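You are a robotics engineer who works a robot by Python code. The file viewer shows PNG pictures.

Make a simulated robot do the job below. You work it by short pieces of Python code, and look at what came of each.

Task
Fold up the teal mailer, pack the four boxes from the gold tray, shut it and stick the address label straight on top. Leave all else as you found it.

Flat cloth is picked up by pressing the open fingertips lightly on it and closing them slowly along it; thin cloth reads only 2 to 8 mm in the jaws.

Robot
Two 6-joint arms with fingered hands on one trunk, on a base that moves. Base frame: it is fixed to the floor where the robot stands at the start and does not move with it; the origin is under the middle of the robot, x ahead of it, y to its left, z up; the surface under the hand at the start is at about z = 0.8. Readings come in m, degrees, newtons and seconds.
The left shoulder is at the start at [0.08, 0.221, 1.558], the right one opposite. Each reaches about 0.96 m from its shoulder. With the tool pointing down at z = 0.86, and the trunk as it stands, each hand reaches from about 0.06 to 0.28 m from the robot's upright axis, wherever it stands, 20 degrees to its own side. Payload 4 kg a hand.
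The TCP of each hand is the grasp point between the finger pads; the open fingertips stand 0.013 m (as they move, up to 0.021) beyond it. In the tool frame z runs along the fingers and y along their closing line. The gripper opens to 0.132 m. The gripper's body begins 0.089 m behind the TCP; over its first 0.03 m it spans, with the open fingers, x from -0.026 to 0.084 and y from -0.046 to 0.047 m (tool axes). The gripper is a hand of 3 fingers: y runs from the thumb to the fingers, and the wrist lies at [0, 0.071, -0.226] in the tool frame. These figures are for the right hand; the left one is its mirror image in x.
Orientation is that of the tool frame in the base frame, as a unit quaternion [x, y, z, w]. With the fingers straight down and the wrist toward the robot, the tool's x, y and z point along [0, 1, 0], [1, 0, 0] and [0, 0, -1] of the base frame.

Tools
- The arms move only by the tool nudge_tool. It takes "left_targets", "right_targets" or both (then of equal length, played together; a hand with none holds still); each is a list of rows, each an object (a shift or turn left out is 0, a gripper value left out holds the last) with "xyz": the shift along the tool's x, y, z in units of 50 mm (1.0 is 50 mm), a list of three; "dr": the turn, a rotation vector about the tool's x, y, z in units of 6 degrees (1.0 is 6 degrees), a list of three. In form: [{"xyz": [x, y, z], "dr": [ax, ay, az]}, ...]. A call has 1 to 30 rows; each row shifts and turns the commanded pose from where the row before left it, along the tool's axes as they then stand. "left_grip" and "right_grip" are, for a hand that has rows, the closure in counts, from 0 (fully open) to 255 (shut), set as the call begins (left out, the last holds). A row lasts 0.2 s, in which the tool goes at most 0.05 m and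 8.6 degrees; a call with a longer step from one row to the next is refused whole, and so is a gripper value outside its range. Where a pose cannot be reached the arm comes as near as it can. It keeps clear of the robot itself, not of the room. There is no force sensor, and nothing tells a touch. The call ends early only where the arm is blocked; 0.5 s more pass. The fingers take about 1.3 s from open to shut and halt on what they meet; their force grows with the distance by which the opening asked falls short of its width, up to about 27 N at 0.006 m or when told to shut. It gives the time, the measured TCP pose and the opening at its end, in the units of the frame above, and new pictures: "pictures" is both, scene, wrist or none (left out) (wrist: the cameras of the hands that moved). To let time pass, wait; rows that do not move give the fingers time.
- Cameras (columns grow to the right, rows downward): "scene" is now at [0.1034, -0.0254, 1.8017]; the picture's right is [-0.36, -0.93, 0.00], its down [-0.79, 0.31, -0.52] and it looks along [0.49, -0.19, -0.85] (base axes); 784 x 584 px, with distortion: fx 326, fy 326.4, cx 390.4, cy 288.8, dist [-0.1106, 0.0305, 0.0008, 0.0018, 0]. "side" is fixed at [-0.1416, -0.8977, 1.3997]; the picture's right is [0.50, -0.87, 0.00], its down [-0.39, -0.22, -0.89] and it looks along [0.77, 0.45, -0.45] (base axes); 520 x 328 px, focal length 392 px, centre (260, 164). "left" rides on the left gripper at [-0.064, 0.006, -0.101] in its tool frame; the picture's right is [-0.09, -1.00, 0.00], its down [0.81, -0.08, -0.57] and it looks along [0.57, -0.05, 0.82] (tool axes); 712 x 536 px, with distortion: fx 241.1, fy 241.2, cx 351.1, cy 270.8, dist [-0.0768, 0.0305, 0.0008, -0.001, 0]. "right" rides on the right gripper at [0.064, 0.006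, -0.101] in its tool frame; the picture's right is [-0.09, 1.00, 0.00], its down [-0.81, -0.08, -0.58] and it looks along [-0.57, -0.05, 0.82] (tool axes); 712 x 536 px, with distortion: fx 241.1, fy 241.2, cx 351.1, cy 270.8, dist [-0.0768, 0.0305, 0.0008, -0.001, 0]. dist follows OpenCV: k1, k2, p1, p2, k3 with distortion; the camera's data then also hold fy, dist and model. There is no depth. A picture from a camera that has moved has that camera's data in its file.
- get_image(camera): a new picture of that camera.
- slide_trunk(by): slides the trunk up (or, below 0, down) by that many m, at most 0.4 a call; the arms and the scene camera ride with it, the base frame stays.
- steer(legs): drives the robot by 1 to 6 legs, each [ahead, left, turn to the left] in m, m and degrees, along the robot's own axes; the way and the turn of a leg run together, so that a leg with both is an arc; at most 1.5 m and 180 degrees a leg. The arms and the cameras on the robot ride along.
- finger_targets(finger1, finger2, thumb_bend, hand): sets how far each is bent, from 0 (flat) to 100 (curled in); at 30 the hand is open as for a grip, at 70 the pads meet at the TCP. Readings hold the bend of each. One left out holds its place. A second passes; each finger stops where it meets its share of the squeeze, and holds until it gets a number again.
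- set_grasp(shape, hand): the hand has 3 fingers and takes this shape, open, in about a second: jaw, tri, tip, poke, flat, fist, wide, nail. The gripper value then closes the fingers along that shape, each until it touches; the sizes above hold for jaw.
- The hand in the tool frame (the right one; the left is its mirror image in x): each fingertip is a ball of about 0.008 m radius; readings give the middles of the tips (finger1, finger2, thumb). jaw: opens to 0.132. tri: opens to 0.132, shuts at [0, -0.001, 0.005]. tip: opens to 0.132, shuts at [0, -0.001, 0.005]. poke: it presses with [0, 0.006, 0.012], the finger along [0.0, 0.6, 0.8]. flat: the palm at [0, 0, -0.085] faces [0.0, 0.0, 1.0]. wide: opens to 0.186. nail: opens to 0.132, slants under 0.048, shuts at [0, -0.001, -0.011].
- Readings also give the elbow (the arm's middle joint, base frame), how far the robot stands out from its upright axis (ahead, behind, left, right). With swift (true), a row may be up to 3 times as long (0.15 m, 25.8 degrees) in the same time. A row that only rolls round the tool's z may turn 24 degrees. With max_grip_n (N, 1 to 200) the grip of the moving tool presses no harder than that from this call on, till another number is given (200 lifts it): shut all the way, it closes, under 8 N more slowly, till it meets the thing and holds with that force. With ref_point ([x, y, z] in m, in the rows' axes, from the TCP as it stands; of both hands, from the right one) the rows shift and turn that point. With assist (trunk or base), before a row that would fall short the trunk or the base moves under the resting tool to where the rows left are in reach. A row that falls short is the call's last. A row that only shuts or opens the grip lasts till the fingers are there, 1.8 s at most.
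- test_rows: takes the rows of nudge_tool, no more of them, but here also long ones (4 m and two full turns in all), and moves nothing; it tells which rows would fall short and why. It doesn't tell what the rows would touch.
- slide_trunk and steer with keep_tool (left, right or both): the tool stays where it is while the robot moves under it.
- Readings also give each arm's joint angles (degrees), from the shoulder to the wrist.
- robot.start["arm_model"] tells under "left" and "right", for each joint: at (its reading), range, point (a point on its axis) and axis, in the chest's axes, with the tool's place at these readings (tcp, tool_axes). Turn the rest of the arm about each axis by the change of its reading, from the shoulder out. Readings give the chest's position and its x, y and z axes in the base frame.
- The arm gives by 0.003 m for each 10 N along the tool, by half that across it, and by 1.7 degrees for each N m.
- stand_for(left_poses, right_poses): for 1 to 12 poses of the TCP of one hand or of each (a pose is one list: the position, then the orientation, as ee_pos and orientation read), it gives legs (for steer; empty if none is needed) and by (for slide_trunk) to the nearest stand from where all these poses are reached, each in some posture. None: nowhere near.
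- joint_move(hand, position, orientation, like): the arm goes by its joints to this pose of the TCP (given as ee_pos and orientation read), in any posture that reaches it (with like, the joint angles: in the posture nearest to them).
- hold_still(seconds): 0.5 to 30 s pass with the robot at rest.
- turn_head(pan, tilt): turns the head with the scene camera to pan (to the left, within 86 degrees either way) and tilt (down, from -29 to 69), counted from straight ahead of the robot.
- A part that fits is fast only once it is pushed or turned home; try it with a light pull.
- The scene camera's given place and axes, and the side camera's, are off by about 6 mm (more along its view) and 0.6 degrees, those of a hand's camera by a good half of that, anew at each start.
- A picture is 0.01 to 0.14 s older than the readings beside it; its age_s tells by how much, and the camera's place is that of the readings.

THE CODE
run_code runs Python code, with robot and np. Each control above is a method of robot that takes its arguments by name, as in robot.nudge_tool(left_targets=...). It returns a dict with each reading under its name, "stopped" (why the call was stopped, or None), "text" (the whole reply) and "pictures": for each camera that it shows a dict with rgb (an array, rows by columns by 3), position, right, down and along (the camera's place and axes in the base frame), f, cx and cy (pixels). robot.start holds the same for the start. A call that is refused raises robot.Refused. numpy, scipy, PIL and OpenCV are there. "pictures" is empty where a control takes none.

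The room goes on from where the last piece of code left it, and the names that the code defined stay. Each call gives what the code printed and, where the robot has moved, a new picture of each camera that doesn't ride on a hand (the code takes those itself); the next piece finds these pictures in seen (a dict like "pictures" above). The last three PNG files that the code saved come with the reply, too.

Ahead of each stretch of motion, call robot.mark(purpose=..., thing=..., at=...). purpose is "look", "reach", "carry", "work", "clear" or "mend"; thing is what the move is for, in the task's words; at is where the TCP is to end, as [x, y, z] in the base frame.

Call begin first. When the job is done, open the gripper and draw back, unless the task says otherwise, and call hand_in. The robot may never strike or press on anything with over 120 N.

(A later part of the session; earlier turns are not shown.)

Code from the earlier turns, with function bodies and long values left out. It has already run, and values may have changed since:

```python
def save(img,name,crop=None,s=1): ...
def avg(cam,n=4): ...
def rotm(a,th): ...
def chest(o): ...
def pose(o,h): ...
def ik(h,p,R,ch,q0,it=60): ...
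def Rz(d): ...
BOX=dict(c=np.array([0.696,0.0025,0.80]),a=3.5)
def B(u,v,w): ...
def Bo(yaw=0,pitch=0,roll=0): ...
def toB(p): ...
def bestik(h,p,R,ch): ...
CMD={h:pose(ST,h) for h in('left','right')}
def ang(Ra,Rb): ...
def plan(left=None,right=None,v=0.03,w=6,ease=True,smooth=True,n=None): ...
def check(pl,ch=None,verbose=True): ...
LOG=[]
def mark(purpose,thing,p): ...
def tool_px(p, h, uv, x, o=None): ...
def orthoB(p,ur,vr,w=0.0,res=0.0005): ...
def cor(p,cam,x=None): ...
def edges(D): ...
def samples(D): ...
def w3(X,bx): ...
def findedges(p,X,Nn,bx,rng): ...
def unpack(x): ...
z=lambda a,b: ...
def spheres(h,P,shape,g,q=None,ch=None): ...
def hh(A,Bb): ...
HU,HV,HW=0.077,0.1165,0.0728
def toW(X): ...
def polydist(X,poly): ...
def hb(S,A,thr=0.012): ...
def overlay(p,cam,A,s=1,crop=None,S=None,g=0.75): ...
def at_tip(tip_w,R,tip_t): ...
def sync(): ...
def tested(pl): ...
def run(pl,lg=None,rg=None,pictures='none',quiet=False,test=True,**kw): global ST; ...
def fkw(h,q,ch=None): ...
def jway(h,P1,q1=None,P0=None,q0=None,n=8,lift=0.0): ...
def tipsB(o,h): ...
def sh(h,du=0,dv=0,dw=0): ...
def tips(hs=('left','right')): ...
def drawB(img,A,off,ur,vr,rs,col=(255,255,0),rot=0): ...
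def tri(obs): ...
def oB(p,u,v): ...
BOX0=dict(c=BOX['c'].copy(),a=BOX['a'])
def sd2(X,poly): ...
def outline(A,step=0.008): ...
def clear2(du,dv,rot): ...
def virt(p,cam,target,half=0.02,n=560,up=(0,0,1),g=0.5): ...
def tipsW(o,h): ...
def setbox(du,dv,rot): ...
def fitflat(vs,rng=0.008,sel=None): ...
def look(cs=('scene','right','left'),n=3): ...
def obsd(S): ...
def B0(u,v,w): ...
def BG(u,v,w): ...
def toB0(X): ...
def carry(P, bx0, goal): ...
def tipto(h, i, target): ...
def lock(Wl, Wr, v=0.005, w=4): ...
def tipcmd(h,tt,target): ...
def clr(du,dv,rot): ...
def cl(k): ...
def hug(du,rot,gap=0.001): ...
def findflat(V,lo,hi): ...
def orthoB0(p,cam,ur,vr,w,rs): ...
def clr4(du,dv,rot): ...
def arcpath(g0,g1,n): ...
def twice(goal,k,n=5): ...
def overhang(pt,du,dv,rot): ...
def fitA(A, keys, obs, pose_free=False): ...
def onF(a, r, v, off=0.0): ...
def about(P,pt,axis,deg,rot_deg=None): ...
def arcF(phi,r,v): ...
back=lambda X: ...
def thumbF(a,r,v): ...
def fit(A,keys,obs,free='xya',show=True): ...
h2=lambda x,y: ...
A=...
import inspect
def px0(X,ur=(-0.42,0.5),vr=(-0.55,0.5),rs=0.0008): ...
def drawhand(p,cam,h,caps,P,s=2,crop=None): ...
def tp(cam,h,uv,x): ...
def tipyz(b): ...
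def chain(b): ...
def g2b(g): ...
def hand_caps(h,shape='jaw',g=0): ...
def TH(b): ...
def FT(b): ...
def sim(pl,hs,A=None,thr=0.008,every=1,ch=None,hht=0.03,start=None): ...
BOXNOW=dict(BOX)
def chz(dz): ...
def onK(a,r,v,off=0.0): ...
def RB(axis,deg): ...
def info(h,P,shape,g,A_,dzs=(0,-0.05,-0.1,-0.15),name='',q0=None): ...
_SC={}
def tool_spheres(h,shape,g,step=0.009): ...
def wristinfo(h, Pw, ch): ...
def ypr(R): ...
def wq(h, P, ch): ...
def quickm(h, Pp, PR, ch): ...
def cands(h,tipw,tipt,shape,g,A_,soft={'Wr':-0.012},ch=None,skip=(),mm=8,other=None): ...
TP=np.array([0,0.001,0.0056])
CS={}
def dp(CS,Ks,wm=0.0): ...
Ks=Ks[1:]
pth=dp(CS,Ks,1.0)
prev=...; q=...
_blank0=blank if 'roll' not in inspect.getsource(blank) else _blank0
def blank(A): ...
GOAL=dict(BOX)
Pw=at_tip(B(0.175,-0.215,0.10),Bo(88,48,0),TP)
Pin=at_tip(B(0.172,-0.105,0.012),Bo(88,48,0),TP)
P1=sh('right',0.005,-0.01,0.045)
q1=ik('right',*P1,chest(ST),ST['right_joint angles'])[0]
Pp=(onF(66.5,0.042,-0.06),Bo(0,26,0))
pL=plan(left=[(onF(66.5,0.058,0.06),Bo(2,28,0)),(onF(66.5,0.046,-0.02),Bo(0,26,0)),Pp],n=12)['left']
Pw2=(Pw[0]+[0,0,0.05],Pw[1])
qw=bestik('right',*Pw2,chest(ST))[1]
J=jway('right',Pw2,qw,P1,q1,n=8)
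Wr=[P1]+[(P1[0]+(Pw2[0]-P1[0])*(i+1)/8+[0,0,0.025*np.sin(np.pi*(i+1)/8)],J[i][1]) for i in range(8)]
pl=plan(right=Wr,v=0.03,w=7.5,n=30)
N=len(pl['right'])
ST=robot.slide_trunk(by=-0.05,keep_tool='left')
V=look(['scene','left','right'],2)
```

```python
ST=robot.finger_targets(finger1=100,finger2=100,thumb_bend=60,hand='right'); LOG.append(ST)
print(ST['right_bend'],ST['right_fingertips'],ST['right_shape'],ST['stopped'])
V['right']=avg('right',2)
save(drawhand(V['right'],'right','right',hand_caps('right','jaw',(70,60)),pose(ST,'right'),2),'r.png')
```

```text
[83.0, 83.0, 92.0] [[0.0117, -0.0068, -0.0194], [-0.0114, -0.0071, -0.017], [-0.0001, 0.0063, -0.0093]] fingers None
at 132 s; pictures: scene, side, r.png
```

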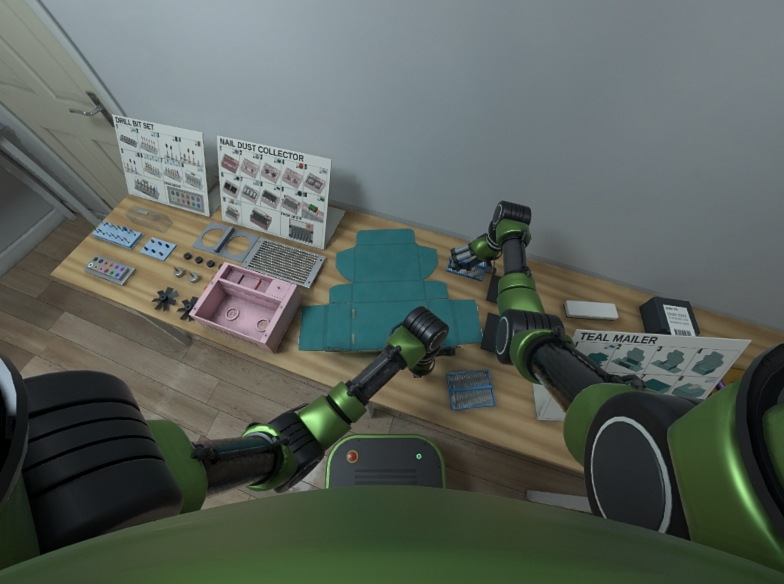

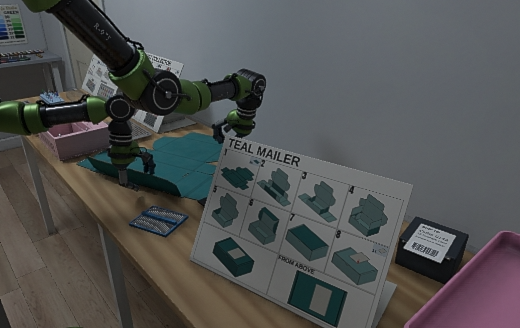

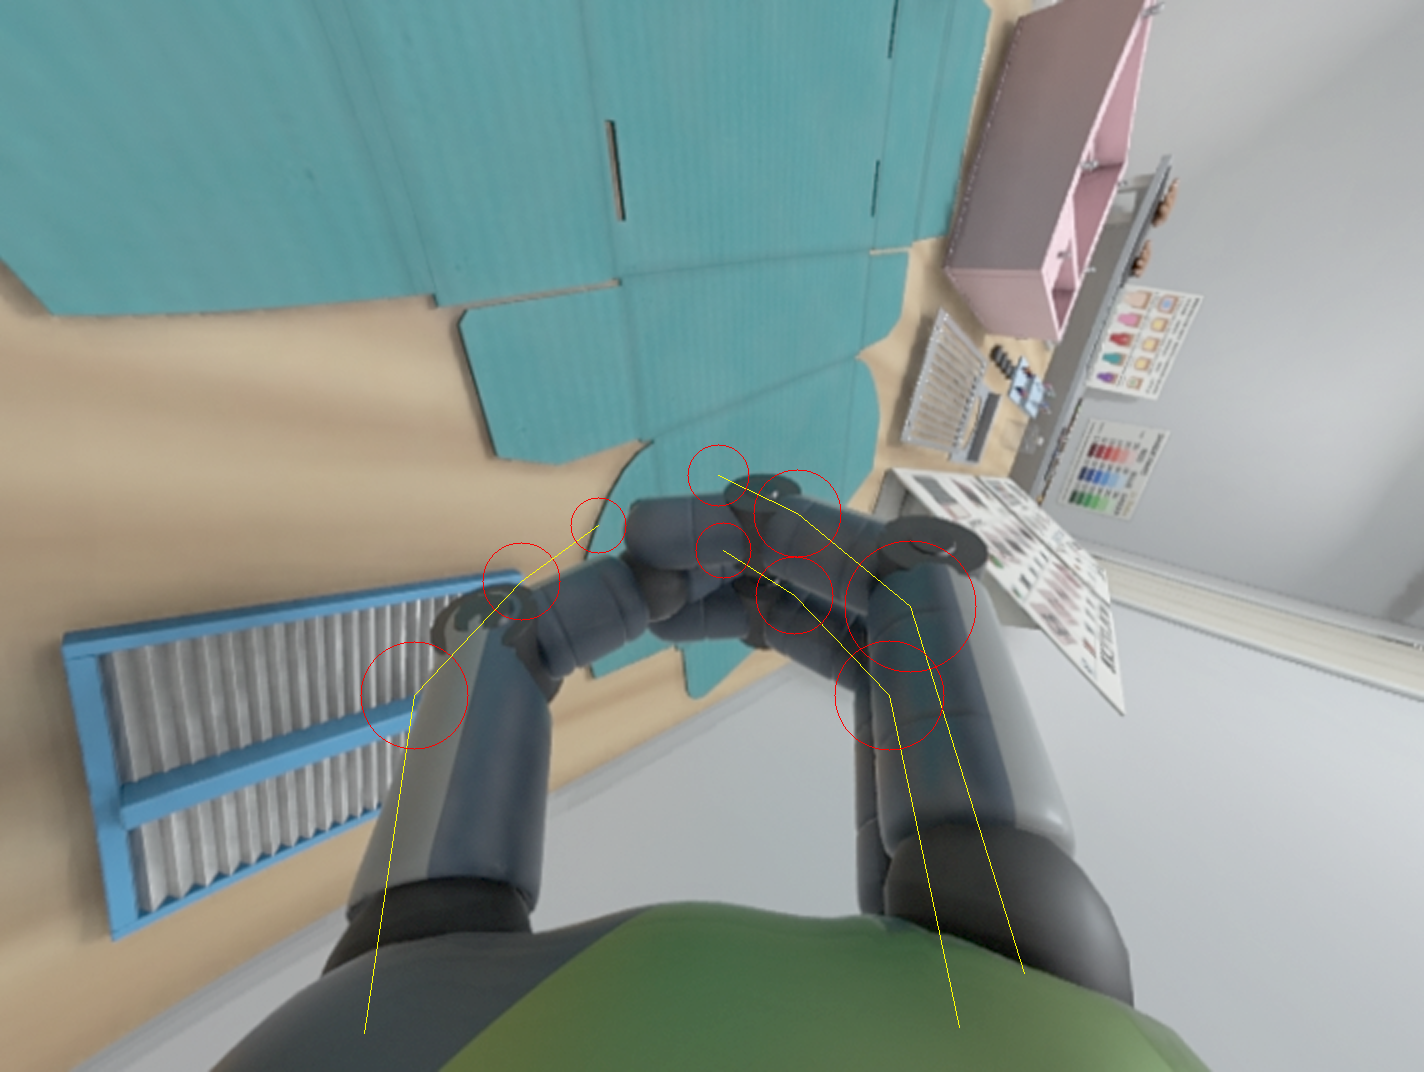

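```python
mark('mend','right hand: free the wedged thumb',CMD['right'][0])
ST=robot.set_grasp(shape='jaw',hand='right'); LOG.append(ST)
print(ST['right_bend'],ST['right_fingertips'],ST['right_shape'],ST['stopped'])
if max(ST['right_bend'])<45:
    ST=robot.finger_targets(finger1=100,finger2=100,hand='right'); LOG.append(ST)
    print(ST['right_bend'],ST['right_fingertips'],ST['right_shape'],ST['stopped'])
V['right']=avg('right',2)
save(drawhand(V['right'],'right','right',hand_caps('right','jaw',(70,30)),pose(ST,'right'),2),'r.png')
```

```text
[34.0, 33.0, 30.0] [[0.0122, 0.0669, 0.0086], [-0.0124, 0.0682, 0.008], [0.0002, -0.068, 0.0072]] jaw None
[75.0, 75.0, 30.0] [[0.0114, -0.0017, 0.0009], [-0.0115, -0.0027, 0.0015], [0.0, -0.0754, 0.0039]] fingers None
at 134 s; pictures: scene, side, r.png
```

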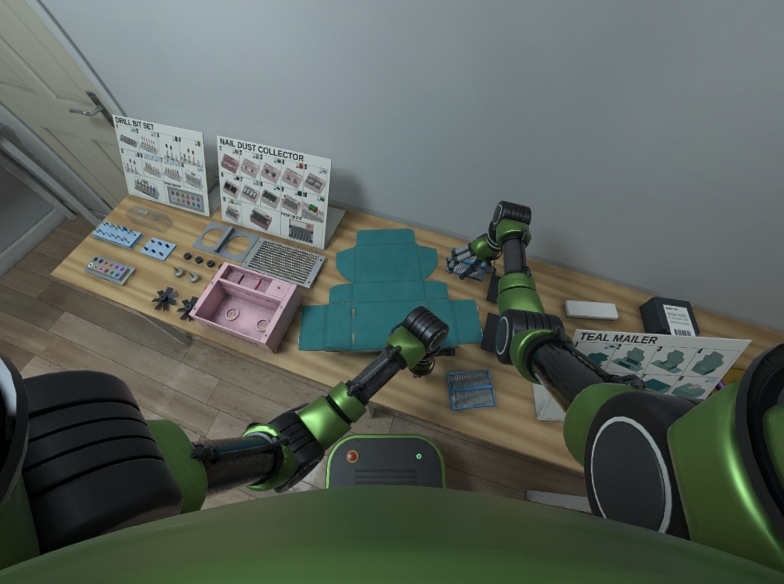

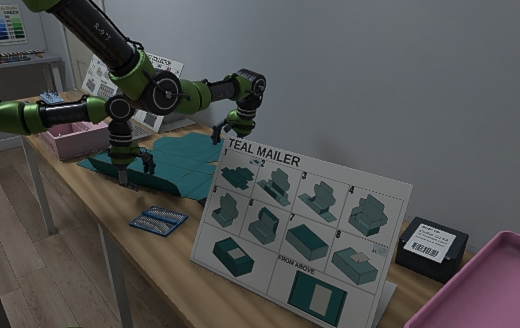

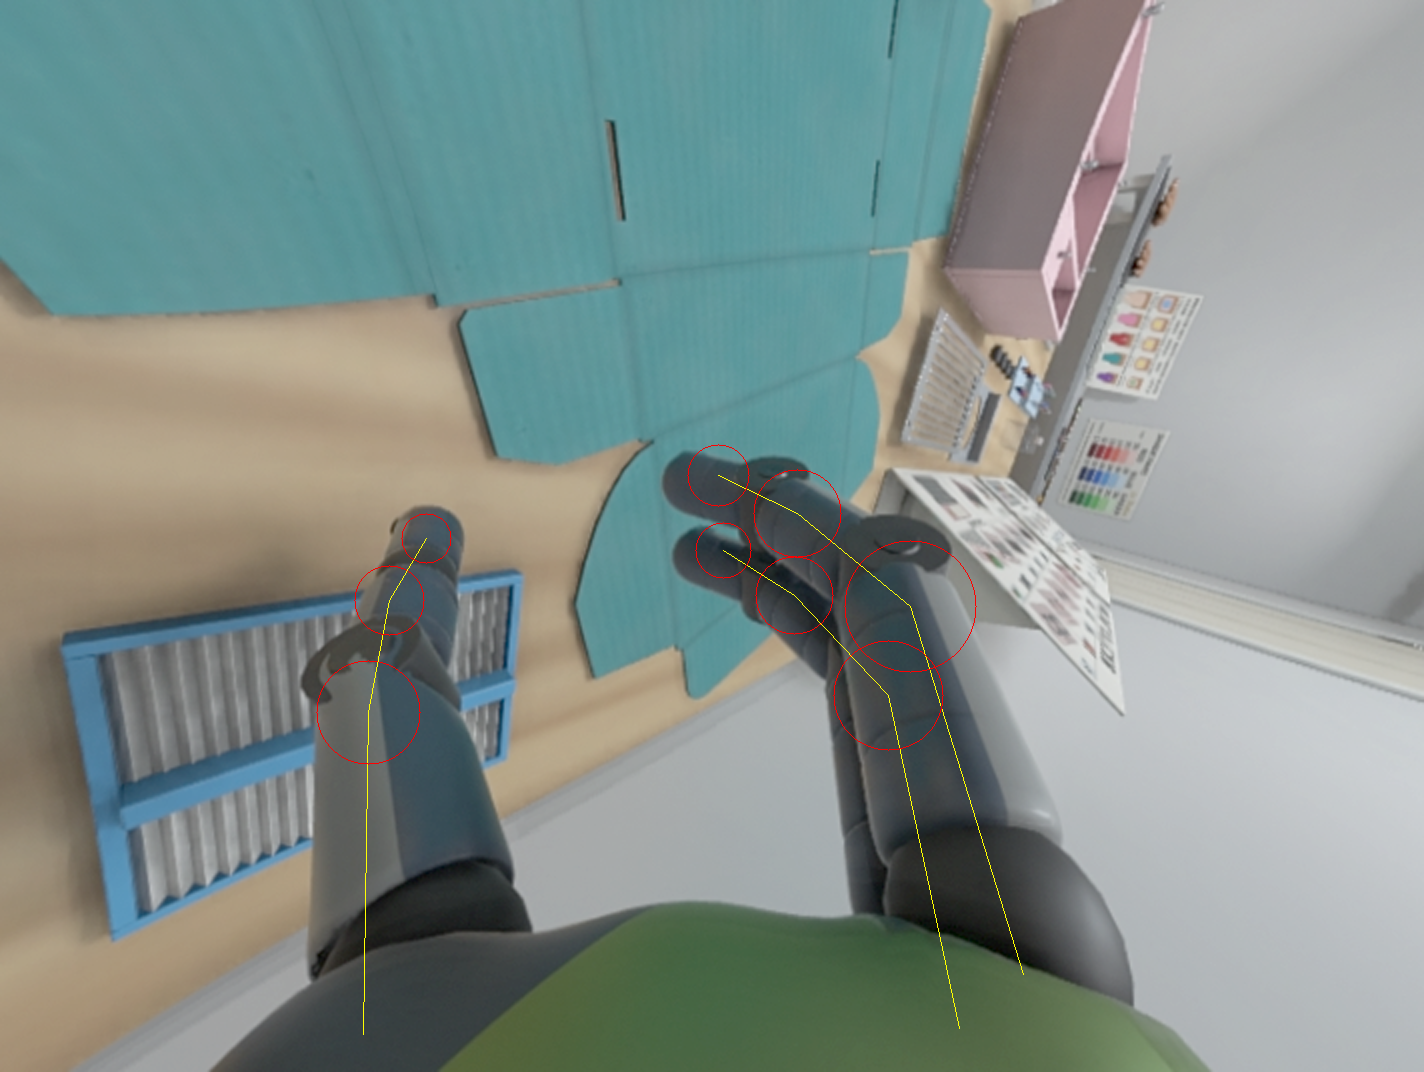

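```python
V=look(['scene','left','right'],2)
fitflat(list(V.items()),0.006,back); BOXNOW=dict(BOX)
mark('work','teal mailer: pinch the front wall',CMD['left'][0])
run({'left':[CMD['left']]},lg=255)
print(ST['right_bend'],ST['right_fingertips'],ST['left_fingertips'])
V=look(['scene','left','right'],2)
fitflat(list(V.items()),0.008,back)
save(drawhand(V['right'],'right','right',hand_caps('right','jaw',(70,30)),pose(ST,'right'),1),'r.png')
save(overlay(V['left'],'left',A,2),'l.png')
```

```text
fit [99, 24, 47] rms 0.59 offset [-0.0301 -0.0115] rot -0.84
left box [-0.0992 -0.0609  0.0394] err mm [ 0.9 -0.6 -0.1] deg 0.0 w 0.0 bend [69.0, 69.0, 70.0]
[100.0, 100.0, 30.0] [[0.0122, -0.0215, -0.0426], [-0.0113, -0.0216, -0.0432], [0.0, -0.0754, 0.0039]] [[-0.0128, 0.0104, 0.0045], [0.0119, 0.0102, 0.0055], [0.0008, -0.0047, 0.0031]]
fit [113, 32, 38] rms 0.75 offset [-0.0303 -0.0115] rot -0.82
at 137 s; pictures: scene, side, r.png, l.png
```

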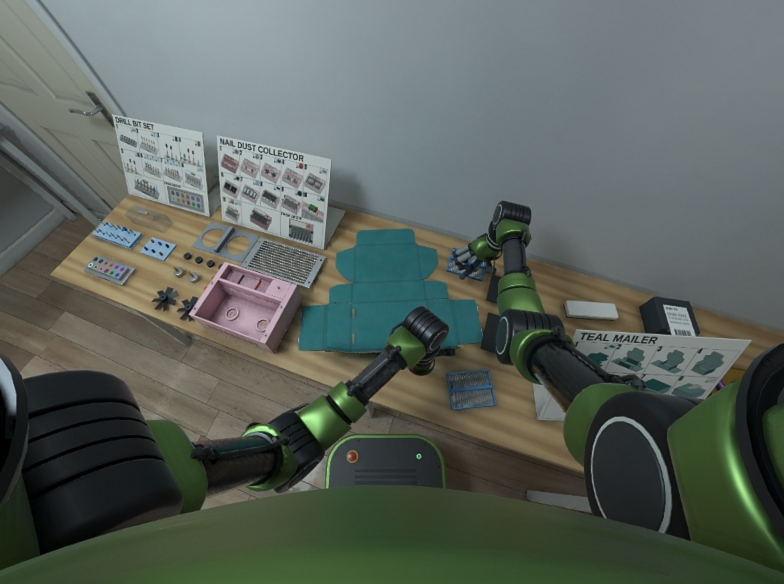

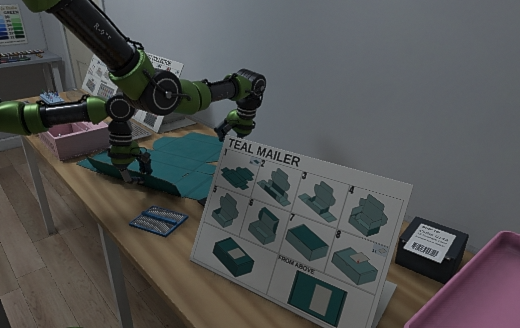

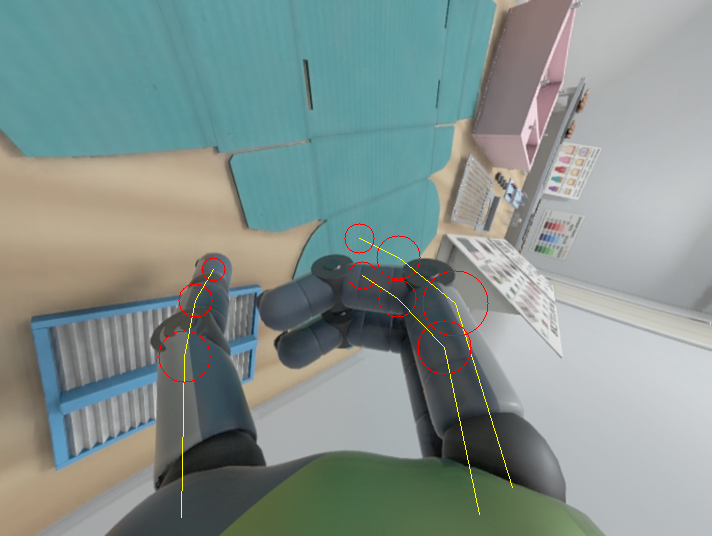

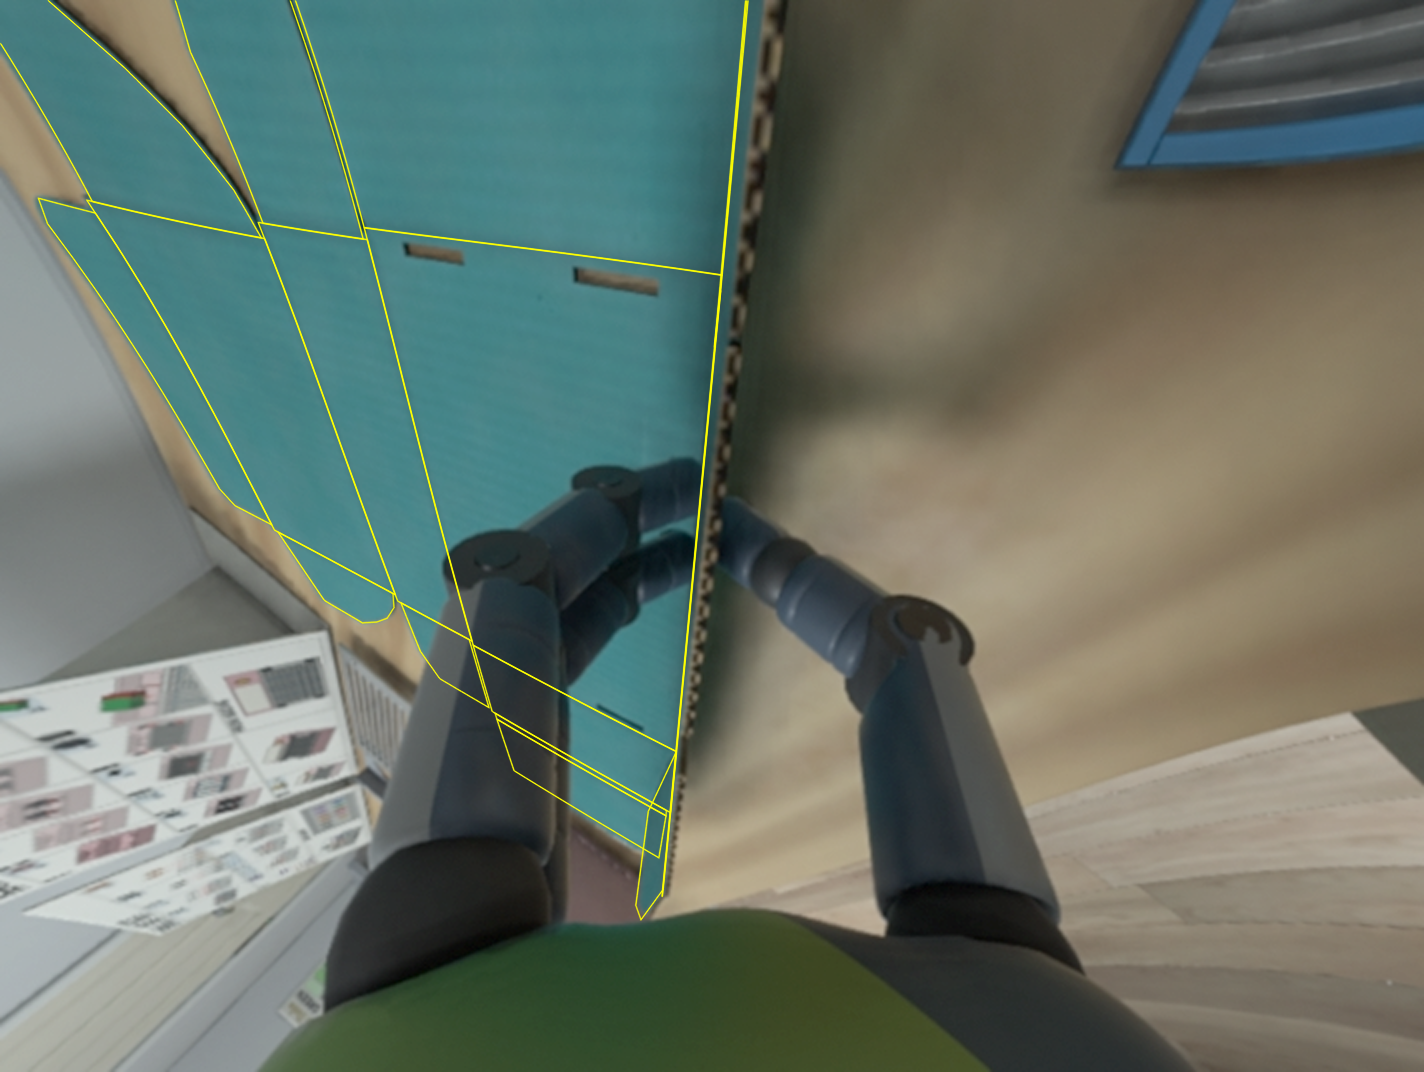

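```python
print(tp('right','right',(333,267),0.0215),tp('right','right',(430,272),0.023))
_chain0=chain if 'curl' not in inspect.getsource(chain) else _chain0
def chain(b):  # with curl
    if b<=74: return _chain0(b)
    c1=[np.array(x) for x in([0.033,-0.094],[0.0325,-0.046],[0.002,-0.033],[-0.0215,-0.043])]; c0=_chain0(74); s=(b-74)/26
    return [a*(1-s)+b_*s for a,b_ in zip(c0,c1)]
_SC.clear()
BOXNOW=dict(BOX); BOX.update(GOAL)
Ks=[22,35,50,65,80,95,110,125,140,155]
for bt,vv,rr in((63,-0.112,0.092),(45,-0.112,0.092),(30,-0.112,0.092)):
    CS={K:cands('right',onK(K,rr,vv,-0.0088),TH(bt),'jaw',(100,bt),dict(A,K=K,L=0),ch=chz(0),soft={'Wr':-0.004,'eKr':-0.001},mm=12) for K in Ks}
    print(bt,[len(CS[K]) for K in Ks])
    if all(len(CS[K]) for K in Ks):
        pth=dp(CS,Ks,1.0); prev=None
        for K,(m,R_) in zip(Ks,pth):
            P=at_tip(onK(K,rr,vv,-0.0088),R_,TH(bt))
            print(K,int(m),ypr(R_),None if prev is None else round(ang(prev,R_)),hb(spheres('right',P,'jaw',(100,bt)),dict(A,K=K),0.001)); prev=R_
BOX.update(BOXNOW)
```

```text
[ 0.0215 -0.0015 -0.0345] [ 0.023   0.0303 -0.0431]
63 [52, 82, 76, 77, 74, 161, 395, 660, 1021, 1440]
22 57 ('z', [0.36, 0.77, -0.52], 'y', [-0.27, 0.63, 0.73]) None {'Wr': (0, 'th1')}
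35 53 ('z', [0.36, 0.77, -0.52], 'y', [-0.27, 0.63, 0.73]) 0 {'Wr': (-1, 'th1')}
50 49 ('z', [0.36, 0.77, -0.52], 'y', [-0.27, 0.63, 0.73]) 0 {'Wr': (-2, 'th1')}
65 54 ('z', [0.51, 0.79, -0.35], 'y', [-0.22, 0.51, 0.83]) 15 {'Wr': (-1, 'th2')}
80 48 ('z', [0.51, 0.79, -0.33], 'y', [-0.14, 0.45, 0.88]) 6 {'Wr': (-4, 'th2')}
95 26 ('z', [0.19, 0.89, -0.4], 'y', [-0.05, 0.42, 0.91]) 21 {'Wr': (-4, 'f10')}
110 23 ('z', [-0.03, 0.91, -0.42], 'y', [-0.24, 0.4, 0.89]) 17 {'Wr': (-4, 'f11')}
125 23 ('z', [-0.03, 0.91, -0.42], 'y', [-0.24, 0.4, 0.89]) 0 {}
140 25 ('z', [-0.03, 0.91, -0.42], 'y', [-0.24, 0.4, 0.89]) 0 {'Wr': (1, 'th1')}
155 27 ('z', [-0.03, 0.91, -0.42], 'y', [-0.24, 0.4, 0.89]) 0 {'Wr': (-1, 'th1')}
45 [39, 62, 110, 132, 144, 152, 243, 440, 801, 1333]
22 16 ('z', [0.28, 0.96, 0.02], 'y', [-0.5, 0.12, 0.86]) None {}
35 28 ('z', [0.28, 0.96, 0.02], 'y', [-0.5, 0.12, 0.86]) 0 {}
50 42 ('z', [0.28, 0.96, 0.02], 'y', [-0.5, 0.12, 0.86]) 0 {}
65 47 ('z', [0.28, 0.96, 0.02], 'y', [-0.5, 0.12, 0.86]) 0 {'eKr': (0, 'th0')}
80 45 ('z', [0.28, 0.96, 0.02], 'y', [-0.5, 0.12, 0.86]) 0 {'Wr': (1, 'th2')}
95 43 ('z', [0.28, 0.96, 0.02], 'y', [-0.5, 0.12, 0.86]) 0 {'Wr': (-3, 'f22')}
110 32 ('z', [0.1, 0.98, -0.17], 'y', [-0.42, 0.2, 0.88]) 16 {'Wr': (-1, 'f11')}
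125 30 ('z', [0.1, 0.96, -0.26], 'y', [-0.37, 0.28, 0.89]) 6 {'Wr': (-1, 'f12')}
140 31 ('z', [0.1, 0.96, -0.26], 'y', [-0.37, 0.28, 0.89]) 0 {'Wr': (0, 'th1')}
155 33 ('z', [0.1, 0.96, -0.26], 'y', [-0.37, 0.28, 0.89]) 0 {'Wr': (0, 'th1')}
30 [7, 13, 24, 67, 108, 126, 161, 397, 830, 1421]
22 13 ('z', [0.05, 1.0, 0.0], 'y', [-0.72, 0.04, 0.7]) None {'Wr': (-3, 'th1')}
35 24 ('z', [0.05, 1.0, 0.0], 'y', [-0.72, 0.04, 0.7]) 0 {'Wr': (-4, 'th1')}
50 32 ('z', [0.12, 0.99, 0.11], 'y', [-0.71, 0.01, 0.7]) 8 {'Wr': (-3, 'th1')}
65 24 ('z', [-0.13, 0.99, 0.06], 'y', [-0.81, -0.14, 0.57]) 18 {'Wr': (0, 'th1')}
80 30 ('z', [-0.18, 0.98, 0.04], 'y', [-0.82, -0.18, 0.55]) 3 {}
95 28 ('z', [-0.18, 0.98, 0.04], 'y', [-0.82, -0.18, 0.55]) 0 {}
110 21 ('z', [-0.3, 0.95, 0.07], 'y', [-0.81, -0.29, 0.51]) 8 {'Wr': (-4, 'f22')}
125 18 ('z', [-0.37, 0.93, 0.06], 'y', [-0.75, -0.33, 0.57]) 6 {'Wr': (-2, 'f21')}
140 15 ('z', [-0.44, 0.9, 0.06], 'y', [-0.74, -0.4, 0.54]) 5 {'Wr': (-3, 'f11')}
155 18 ('z', [-0.37, 0.93, 0.06], 'y', [-0.75, -0.33, 0.57]) 5 {}
at 137 s; pictures: none, as the robot has not moved
```

```python
ST=robot.finger_targets(thumb_bend=58,hand='right'); LOG.append(ST); print(ST['right_bend'],ST['right_fingertips'])
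def inframe(P,b0,b1):
    R=Rz(b1['a']-b0['a']); return (b1['c']+R@(P[0]-b0['c']),R@P[1])
def rotP(P,pt,axis_w,deg):
    R=rotm(axis_w,np.radians(deg)); return (pt+R@(P[0]-pt),R@P[1])
def mixbox(b0,b1,su,sv,sa):
    d=(b1['c']-b0['c'])@Rz(BOX0['a']); return {'c':b0['c']+Rz(BOX0['a'])@(d*[su,sv,0]),'a':b0['a']+(b1['a']-b0['a'])*sa}
PIN0=CMD['left']; BOXP=dict(BOX); W=[]
for su,sv,sa,ro in((0.15,0.0,0.1,3.5),(0.55,0.35,0.5,7),(1,1,1,8)):
    b=mixbox(BOXP,GOAL,su,sv,sa); P=inframe(PIN0,BOXP,b)
    W.append(rotP(P,b['c']+Rz(b['a'])@[0,0.187,0],Rz(b['a'])@[1,0,0],-ro))
    o_=(b['c']-BOX0['c'])@Rz(BOX0['a']); print({k:round(v*1000) for k,v in clear2(o_[0],o_[1],b['a']-BOX0['a']).items() if v<0.04})
pl=plan(left=W,v=0.012,w=2.5); check(pl)
mark('carry','teal mailer: draw the blank nearer and tilt it',W[-1][0])
run(pl); BOX.update(GOAL)
V=look(['scene','left','right','side'],2)
Ar=dict(A,roll=-8,rv=0.187)
save(overlay(V['right'],'right',Ar,2),'r.png'); save(overlay(V['scene'],'scene',Ar,4,crop=(260,200,540,420)),'s.png'); save(overlay(V['left'],'left',Ar,2),'l.png')
```

```text
[100.0, 100.0, 57.0] [[0.0126, -0.0223, -0.0446], [-0.012, -0.0219, -0.0435], [-0.0001, -0.0322, 0.0047]]
{'pink': 14, 'grille': 32, 'pad1': -2, 'pad2': 37, 'filtB': 33, 'wall': 15}
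{'pink': 16, 'grille': 25, 'pad1': 0}
{'pink': 15, 'grille': 13, 'filtF': 28, 'pad1': 12}
left rows 8 min margin 11 max err 0.0002 max joint step 3 end q [ -49.   -7.    0.  107.   16. -102.   59.]
left box [-0.156  -0.0361  0.0732] err mm [ 1.3  1.9 -0.3] deg 0.1 w 0.0 bend [70.0, 69.0, 70.0]
at 140 s; pictures: scene, side, r.png, s.png, l.png
```

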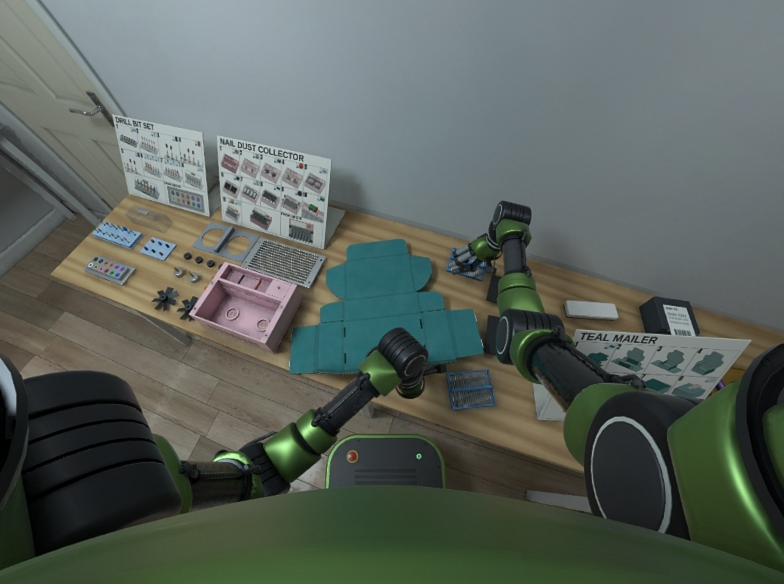

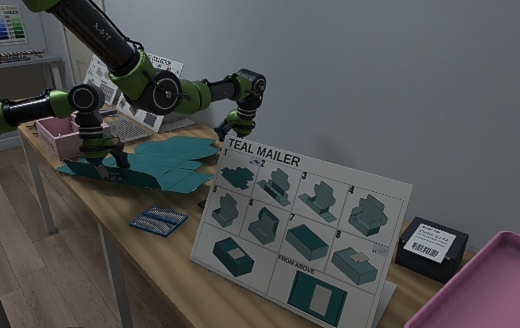

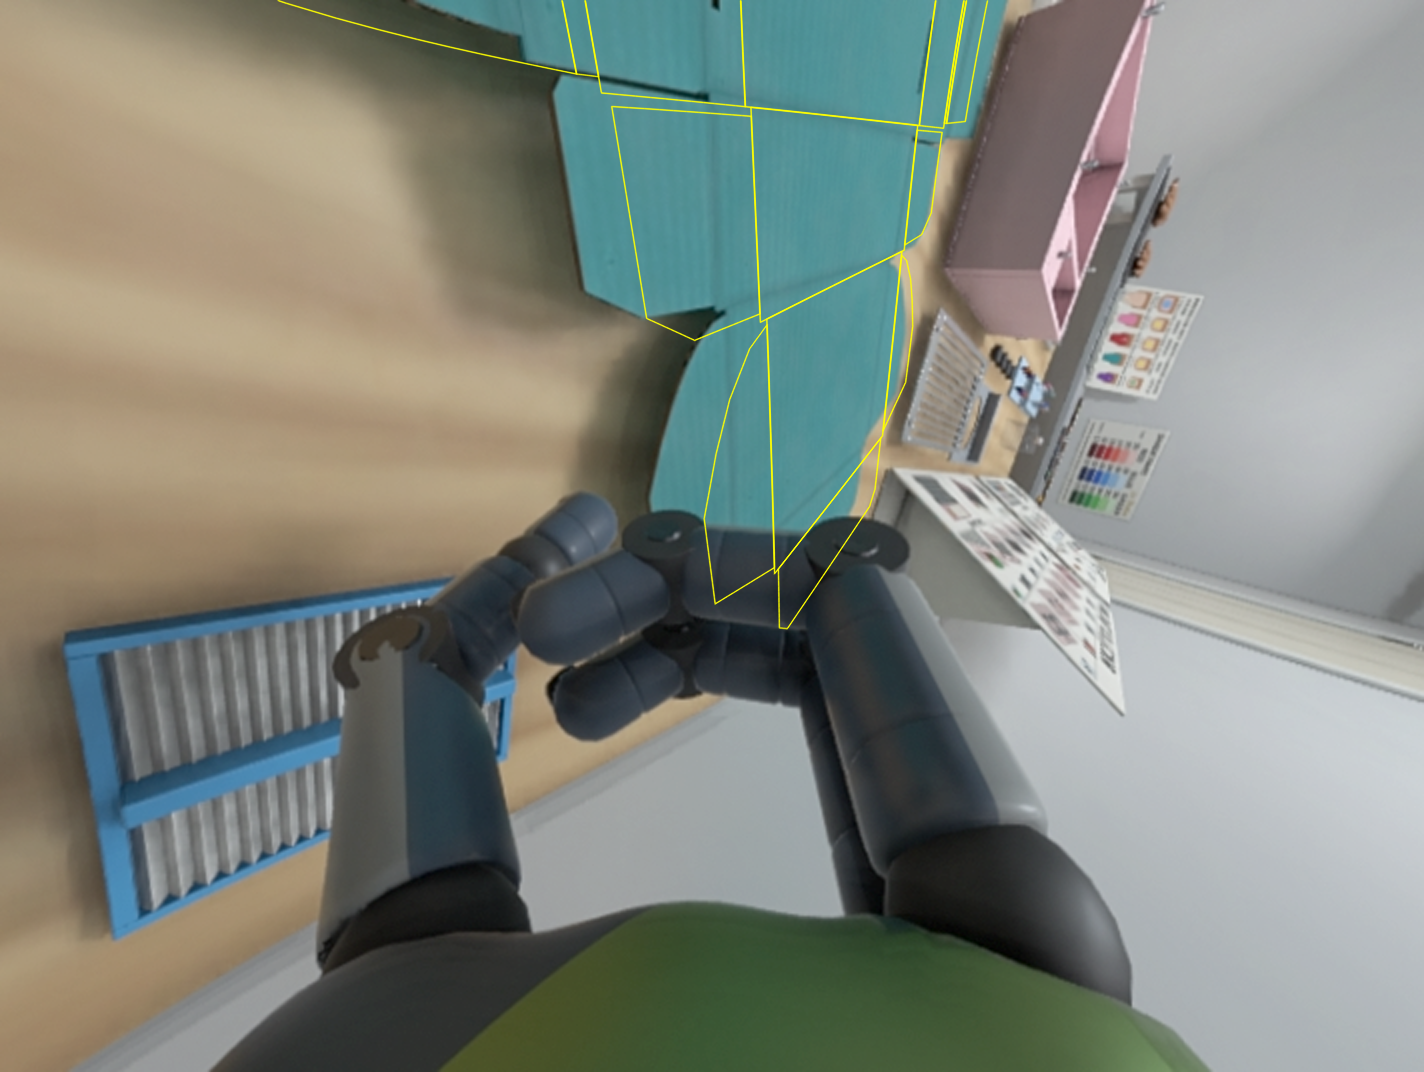

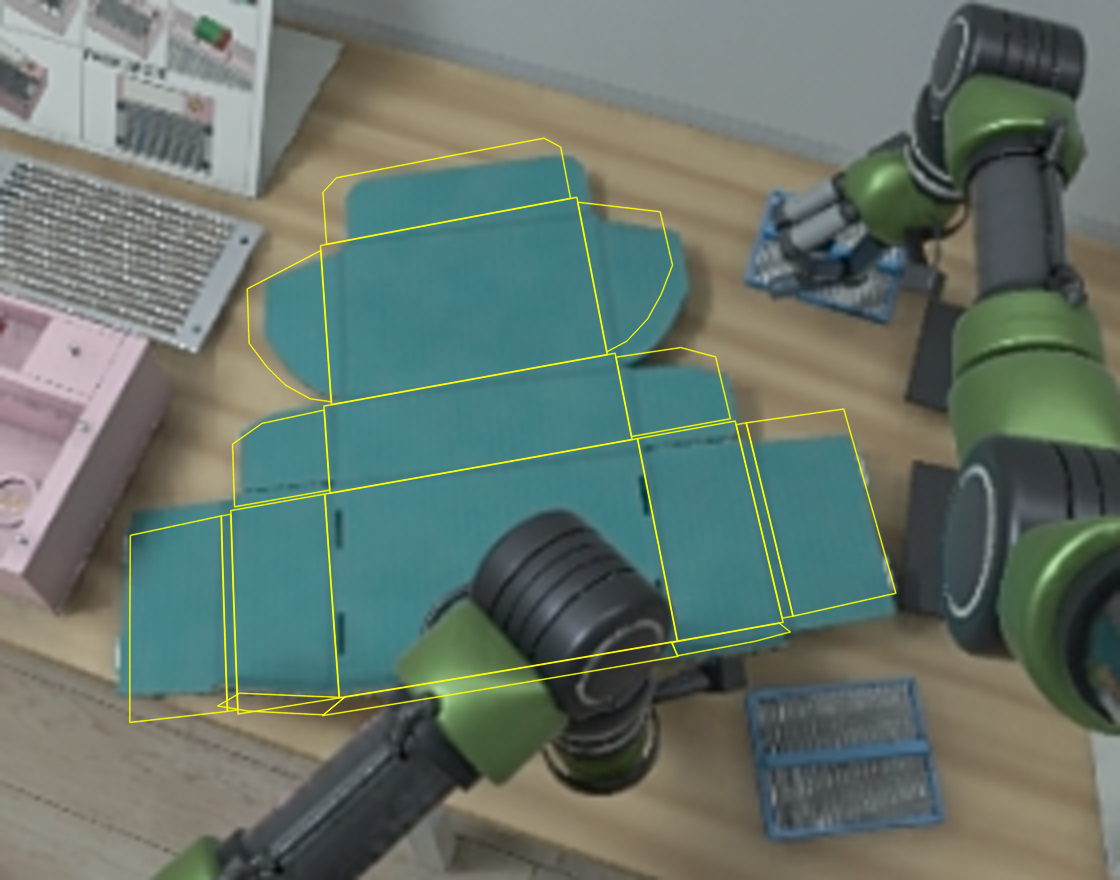

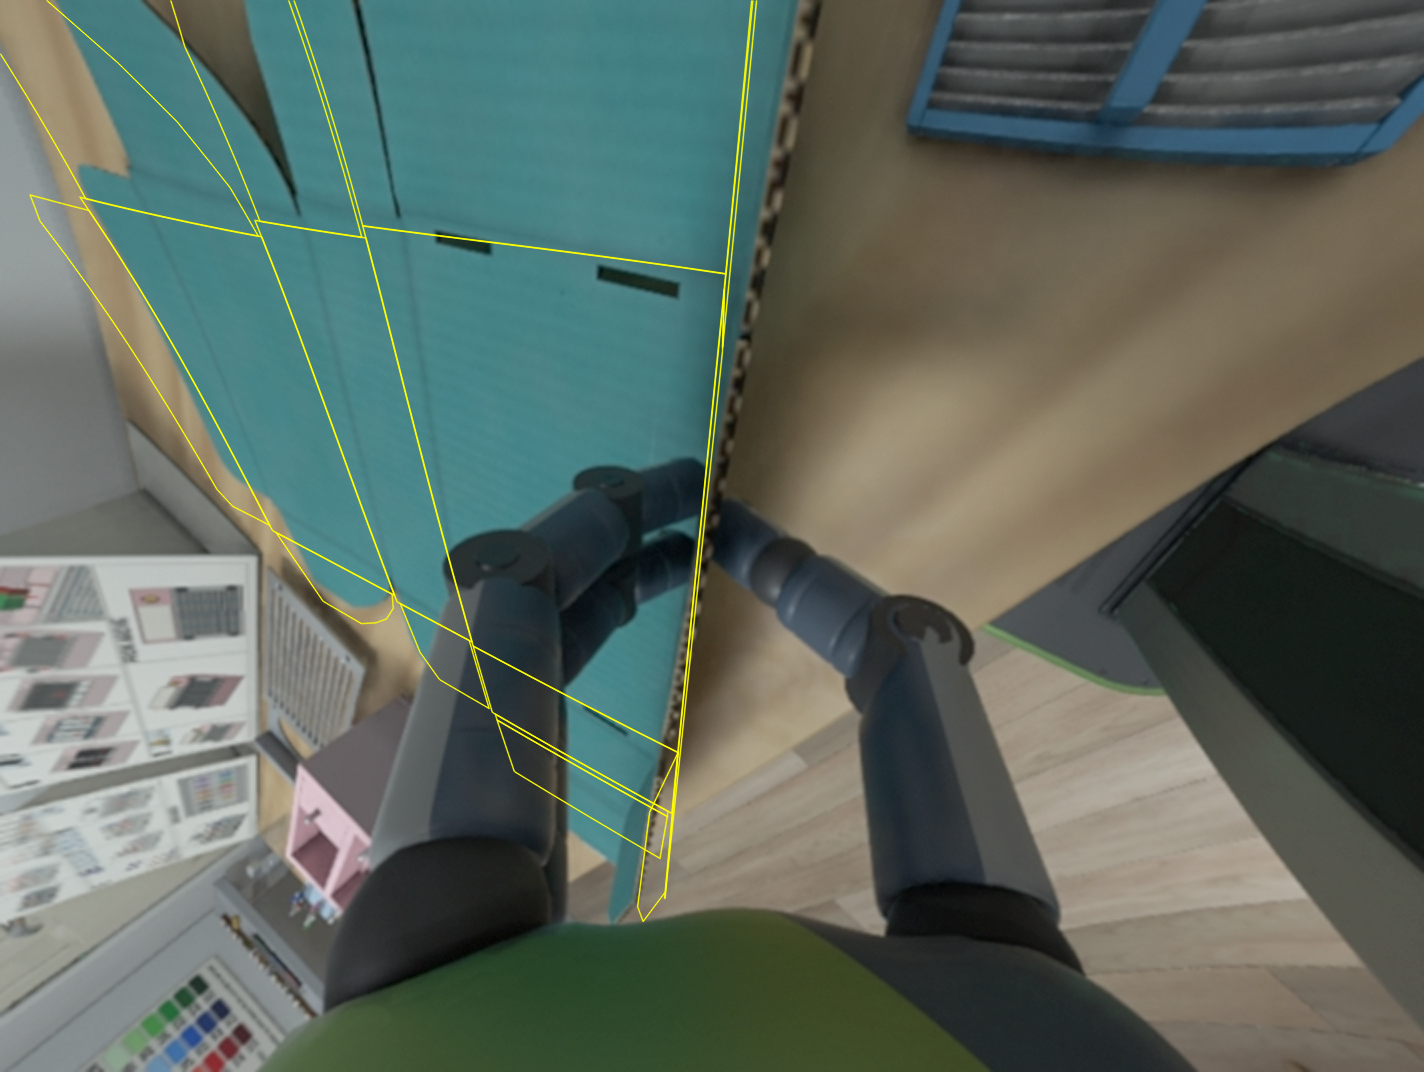

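```python
def s4(x,y,s=4,c=(260,200)): return ((x+0.5)/s-0.5+c[0],(y+0.5)/s-0.5+c[1])
R_,L_,S_=V['right'],V['left'],V['scene']
obs=[('right',R_,('eKr',2),h2(585,290)),('right',R_,('eKr',3),h2(645,316)),('right',R_,('eKr',4),h2(716,307)),('right',R_,('eKr',0),h2(708,100)),('right',R_,('Wr',4),h2(649,498)),('right',R_,('eKl',4),h2(893,258)),
('left',L_,('eKr',0),h2(397,216)),('left',L_,('eKr',4),h2(300,212)),('left',L_,('T',0),h2(130,175)),('left',L_,('Wl',4),h2(352,607)),
('scene',S_,('Il',1),s4(120,695)),('scene',S_,('Il',2),s4(133,511)),('scene',S_,('Ir',1),s4(895,613)),('scene',S_,('Ir',2),s4(851,433)),('scene',S_,('Wr',5),s4(680,232)),('scene',S_,('Wl',5),s4(266,288))]
Ar=fit(dict(Ar,tip=0,dw=0,K=0,L=0,Sl=5,Sr=0),['roll','tip','dw','K','Sl','Sr'],obs,'xya')
Pn=blank(Ar); print(Pn['Wr'].round(3)); print(Pn['eKr'].round(3)); print(Pn['base'].round(3)); print(Pn['T'].round(3))
save(overlay(V['right'],'right',Ar,1),'r.png'); save(overlay(V['side'],'side',Ar,5,crop=(40,100,240,230)),'s.png')
```

```text
{'roll': -5.3, 'tip': -3.1, 'dw': 0.0, 'K': 1.5, 'Sl': 0.2, 'Sr': 2.8} box [-0.0914  0.0126  0.    ] 0.83 res [-0.9 -0.4 -2.5  1.4  1.5 -2.5  2.3  0.5 -0.5  2.5  0.3 -1.   0.9  4.9
 -0.5 -4.8 -0.5  2.   1.  -1.2 -0.5  0.1  0.   0.3 -0.2  0.3  0.1 -0.3
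  0.   0.2  0.2 -2.1]
[[ 0.153 -0.107  0.027]
 [ 0.159 -0.124  0.028]
 [ 0.175 -0.143  0.03 ]
 [ 0.194 -0.157  0.031]
 [ 0.219 -0.171  0.031]
 [ 0.271 -0.171  0.03 ]
 [ 0.295 -0.108  0.023]]
[[ 0.079 -0.113  0.03 ]
 [ 0.079 -0.186  0.036]
 [ 0.132 -0.186  0.035]
 [ 0.145 -0.162  0.032]
 [ 0.147 -0.113  0.028]]
[[-0.077 -0.116  0.038]
 [ 0.077 -0.117  0.03 ]
 [ 0.077  0.117  0.008]
 [-0.077  0.118  0.016]]
[[ 0.3   -0.102  0.023]
 [ 0.354 -0.102  0.021]
 [ 0.366 -0.09   0.02 ]
 [ 0.366  0.089  0.003]
 [ 0.354  0.101  0.002]
 [ 0.3    0.101  0.004]]
at 140 s; pictures: r.png, s.png
```

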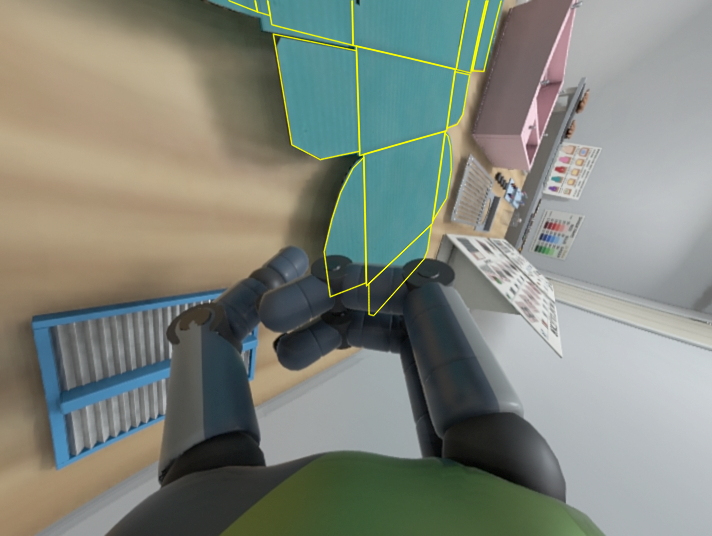

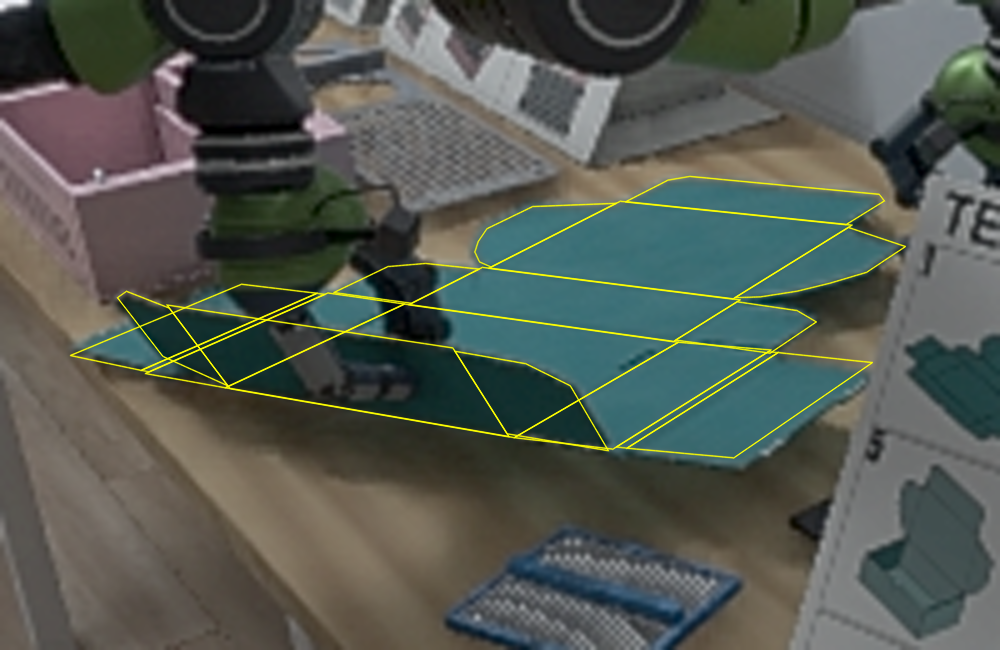

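```python
BT=57; TT=np.array(ST['right_fingertips'][2]); print(TH(BT),TT)
Rin=Bo(90,52,0)
Pl=rotP(CMD['left'],CMD['left'][0],[0,0,1],3.5); Pl=(Pl[0]+Rz(BOX['a'])@[0,-0.005,0.002],RB((1,0,0),-1)@Pl[1])
Wr=[at_tip(B(0.172,-0.19,0.05),Rin,TT),at_tip(B(0.17,-0.172,0.015),Rin,TT)]
pl=plan(left=[Pl],right=Wr,v=0.018)
sim(pl,{'left':('jaw',255,255),'right':('jaw',0,(100,BT))},Ar,thr=0.012)
mark('reach','teal mailer: under the lid',Wr[-1][0])
run(pl)
V=look(['scene','left','right','side'],2)
save(overlay(V['right'],'right',Ar,2),'r.png'); save(overlay(V['scene'],'scene',Ar,4,crop=(260,200,540,420)),'s.png'); save(overlay(V['left'],'left',Ar,2),'l.png')
```

```text
[ 0.      -0.03045  0.004  ] [ 0.0003 -0.0304  0.0044]
left rows 6 min margin 13 max err 0.0000 max joint step 1 end q [ -49.   -6.    0.  107.   17. -100.   62.]
right rows 6 min margin 26 max err 0.0002 max joint step 3 end q [   5.   31.    0.   45.   12.  -79. -102.]
0  L{F: (-5, f22)}
1  L{F: (-6, f22)}
2  L{F: (-6, f22)}
3  L{F: (-6, f22)}
4  L{F: (-6, f22)}
5  L{F: (-6, f22)}
left box [-0.097  -0.0613  0.0755] err mm [ 0.5  2.1 -0. ] deg 0.2 w 0.0 bend [70.0, 69.0, 70.0]
right box [ 0.1705 -0.1575  0.0423] err mm [ 0.2 -0.7  0.6] deg 0.3 w 0.0354 bend [100.0, 100.0, 57.0]
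at 142 s; pictures: scene, side, r.png, s.png, l.png
```

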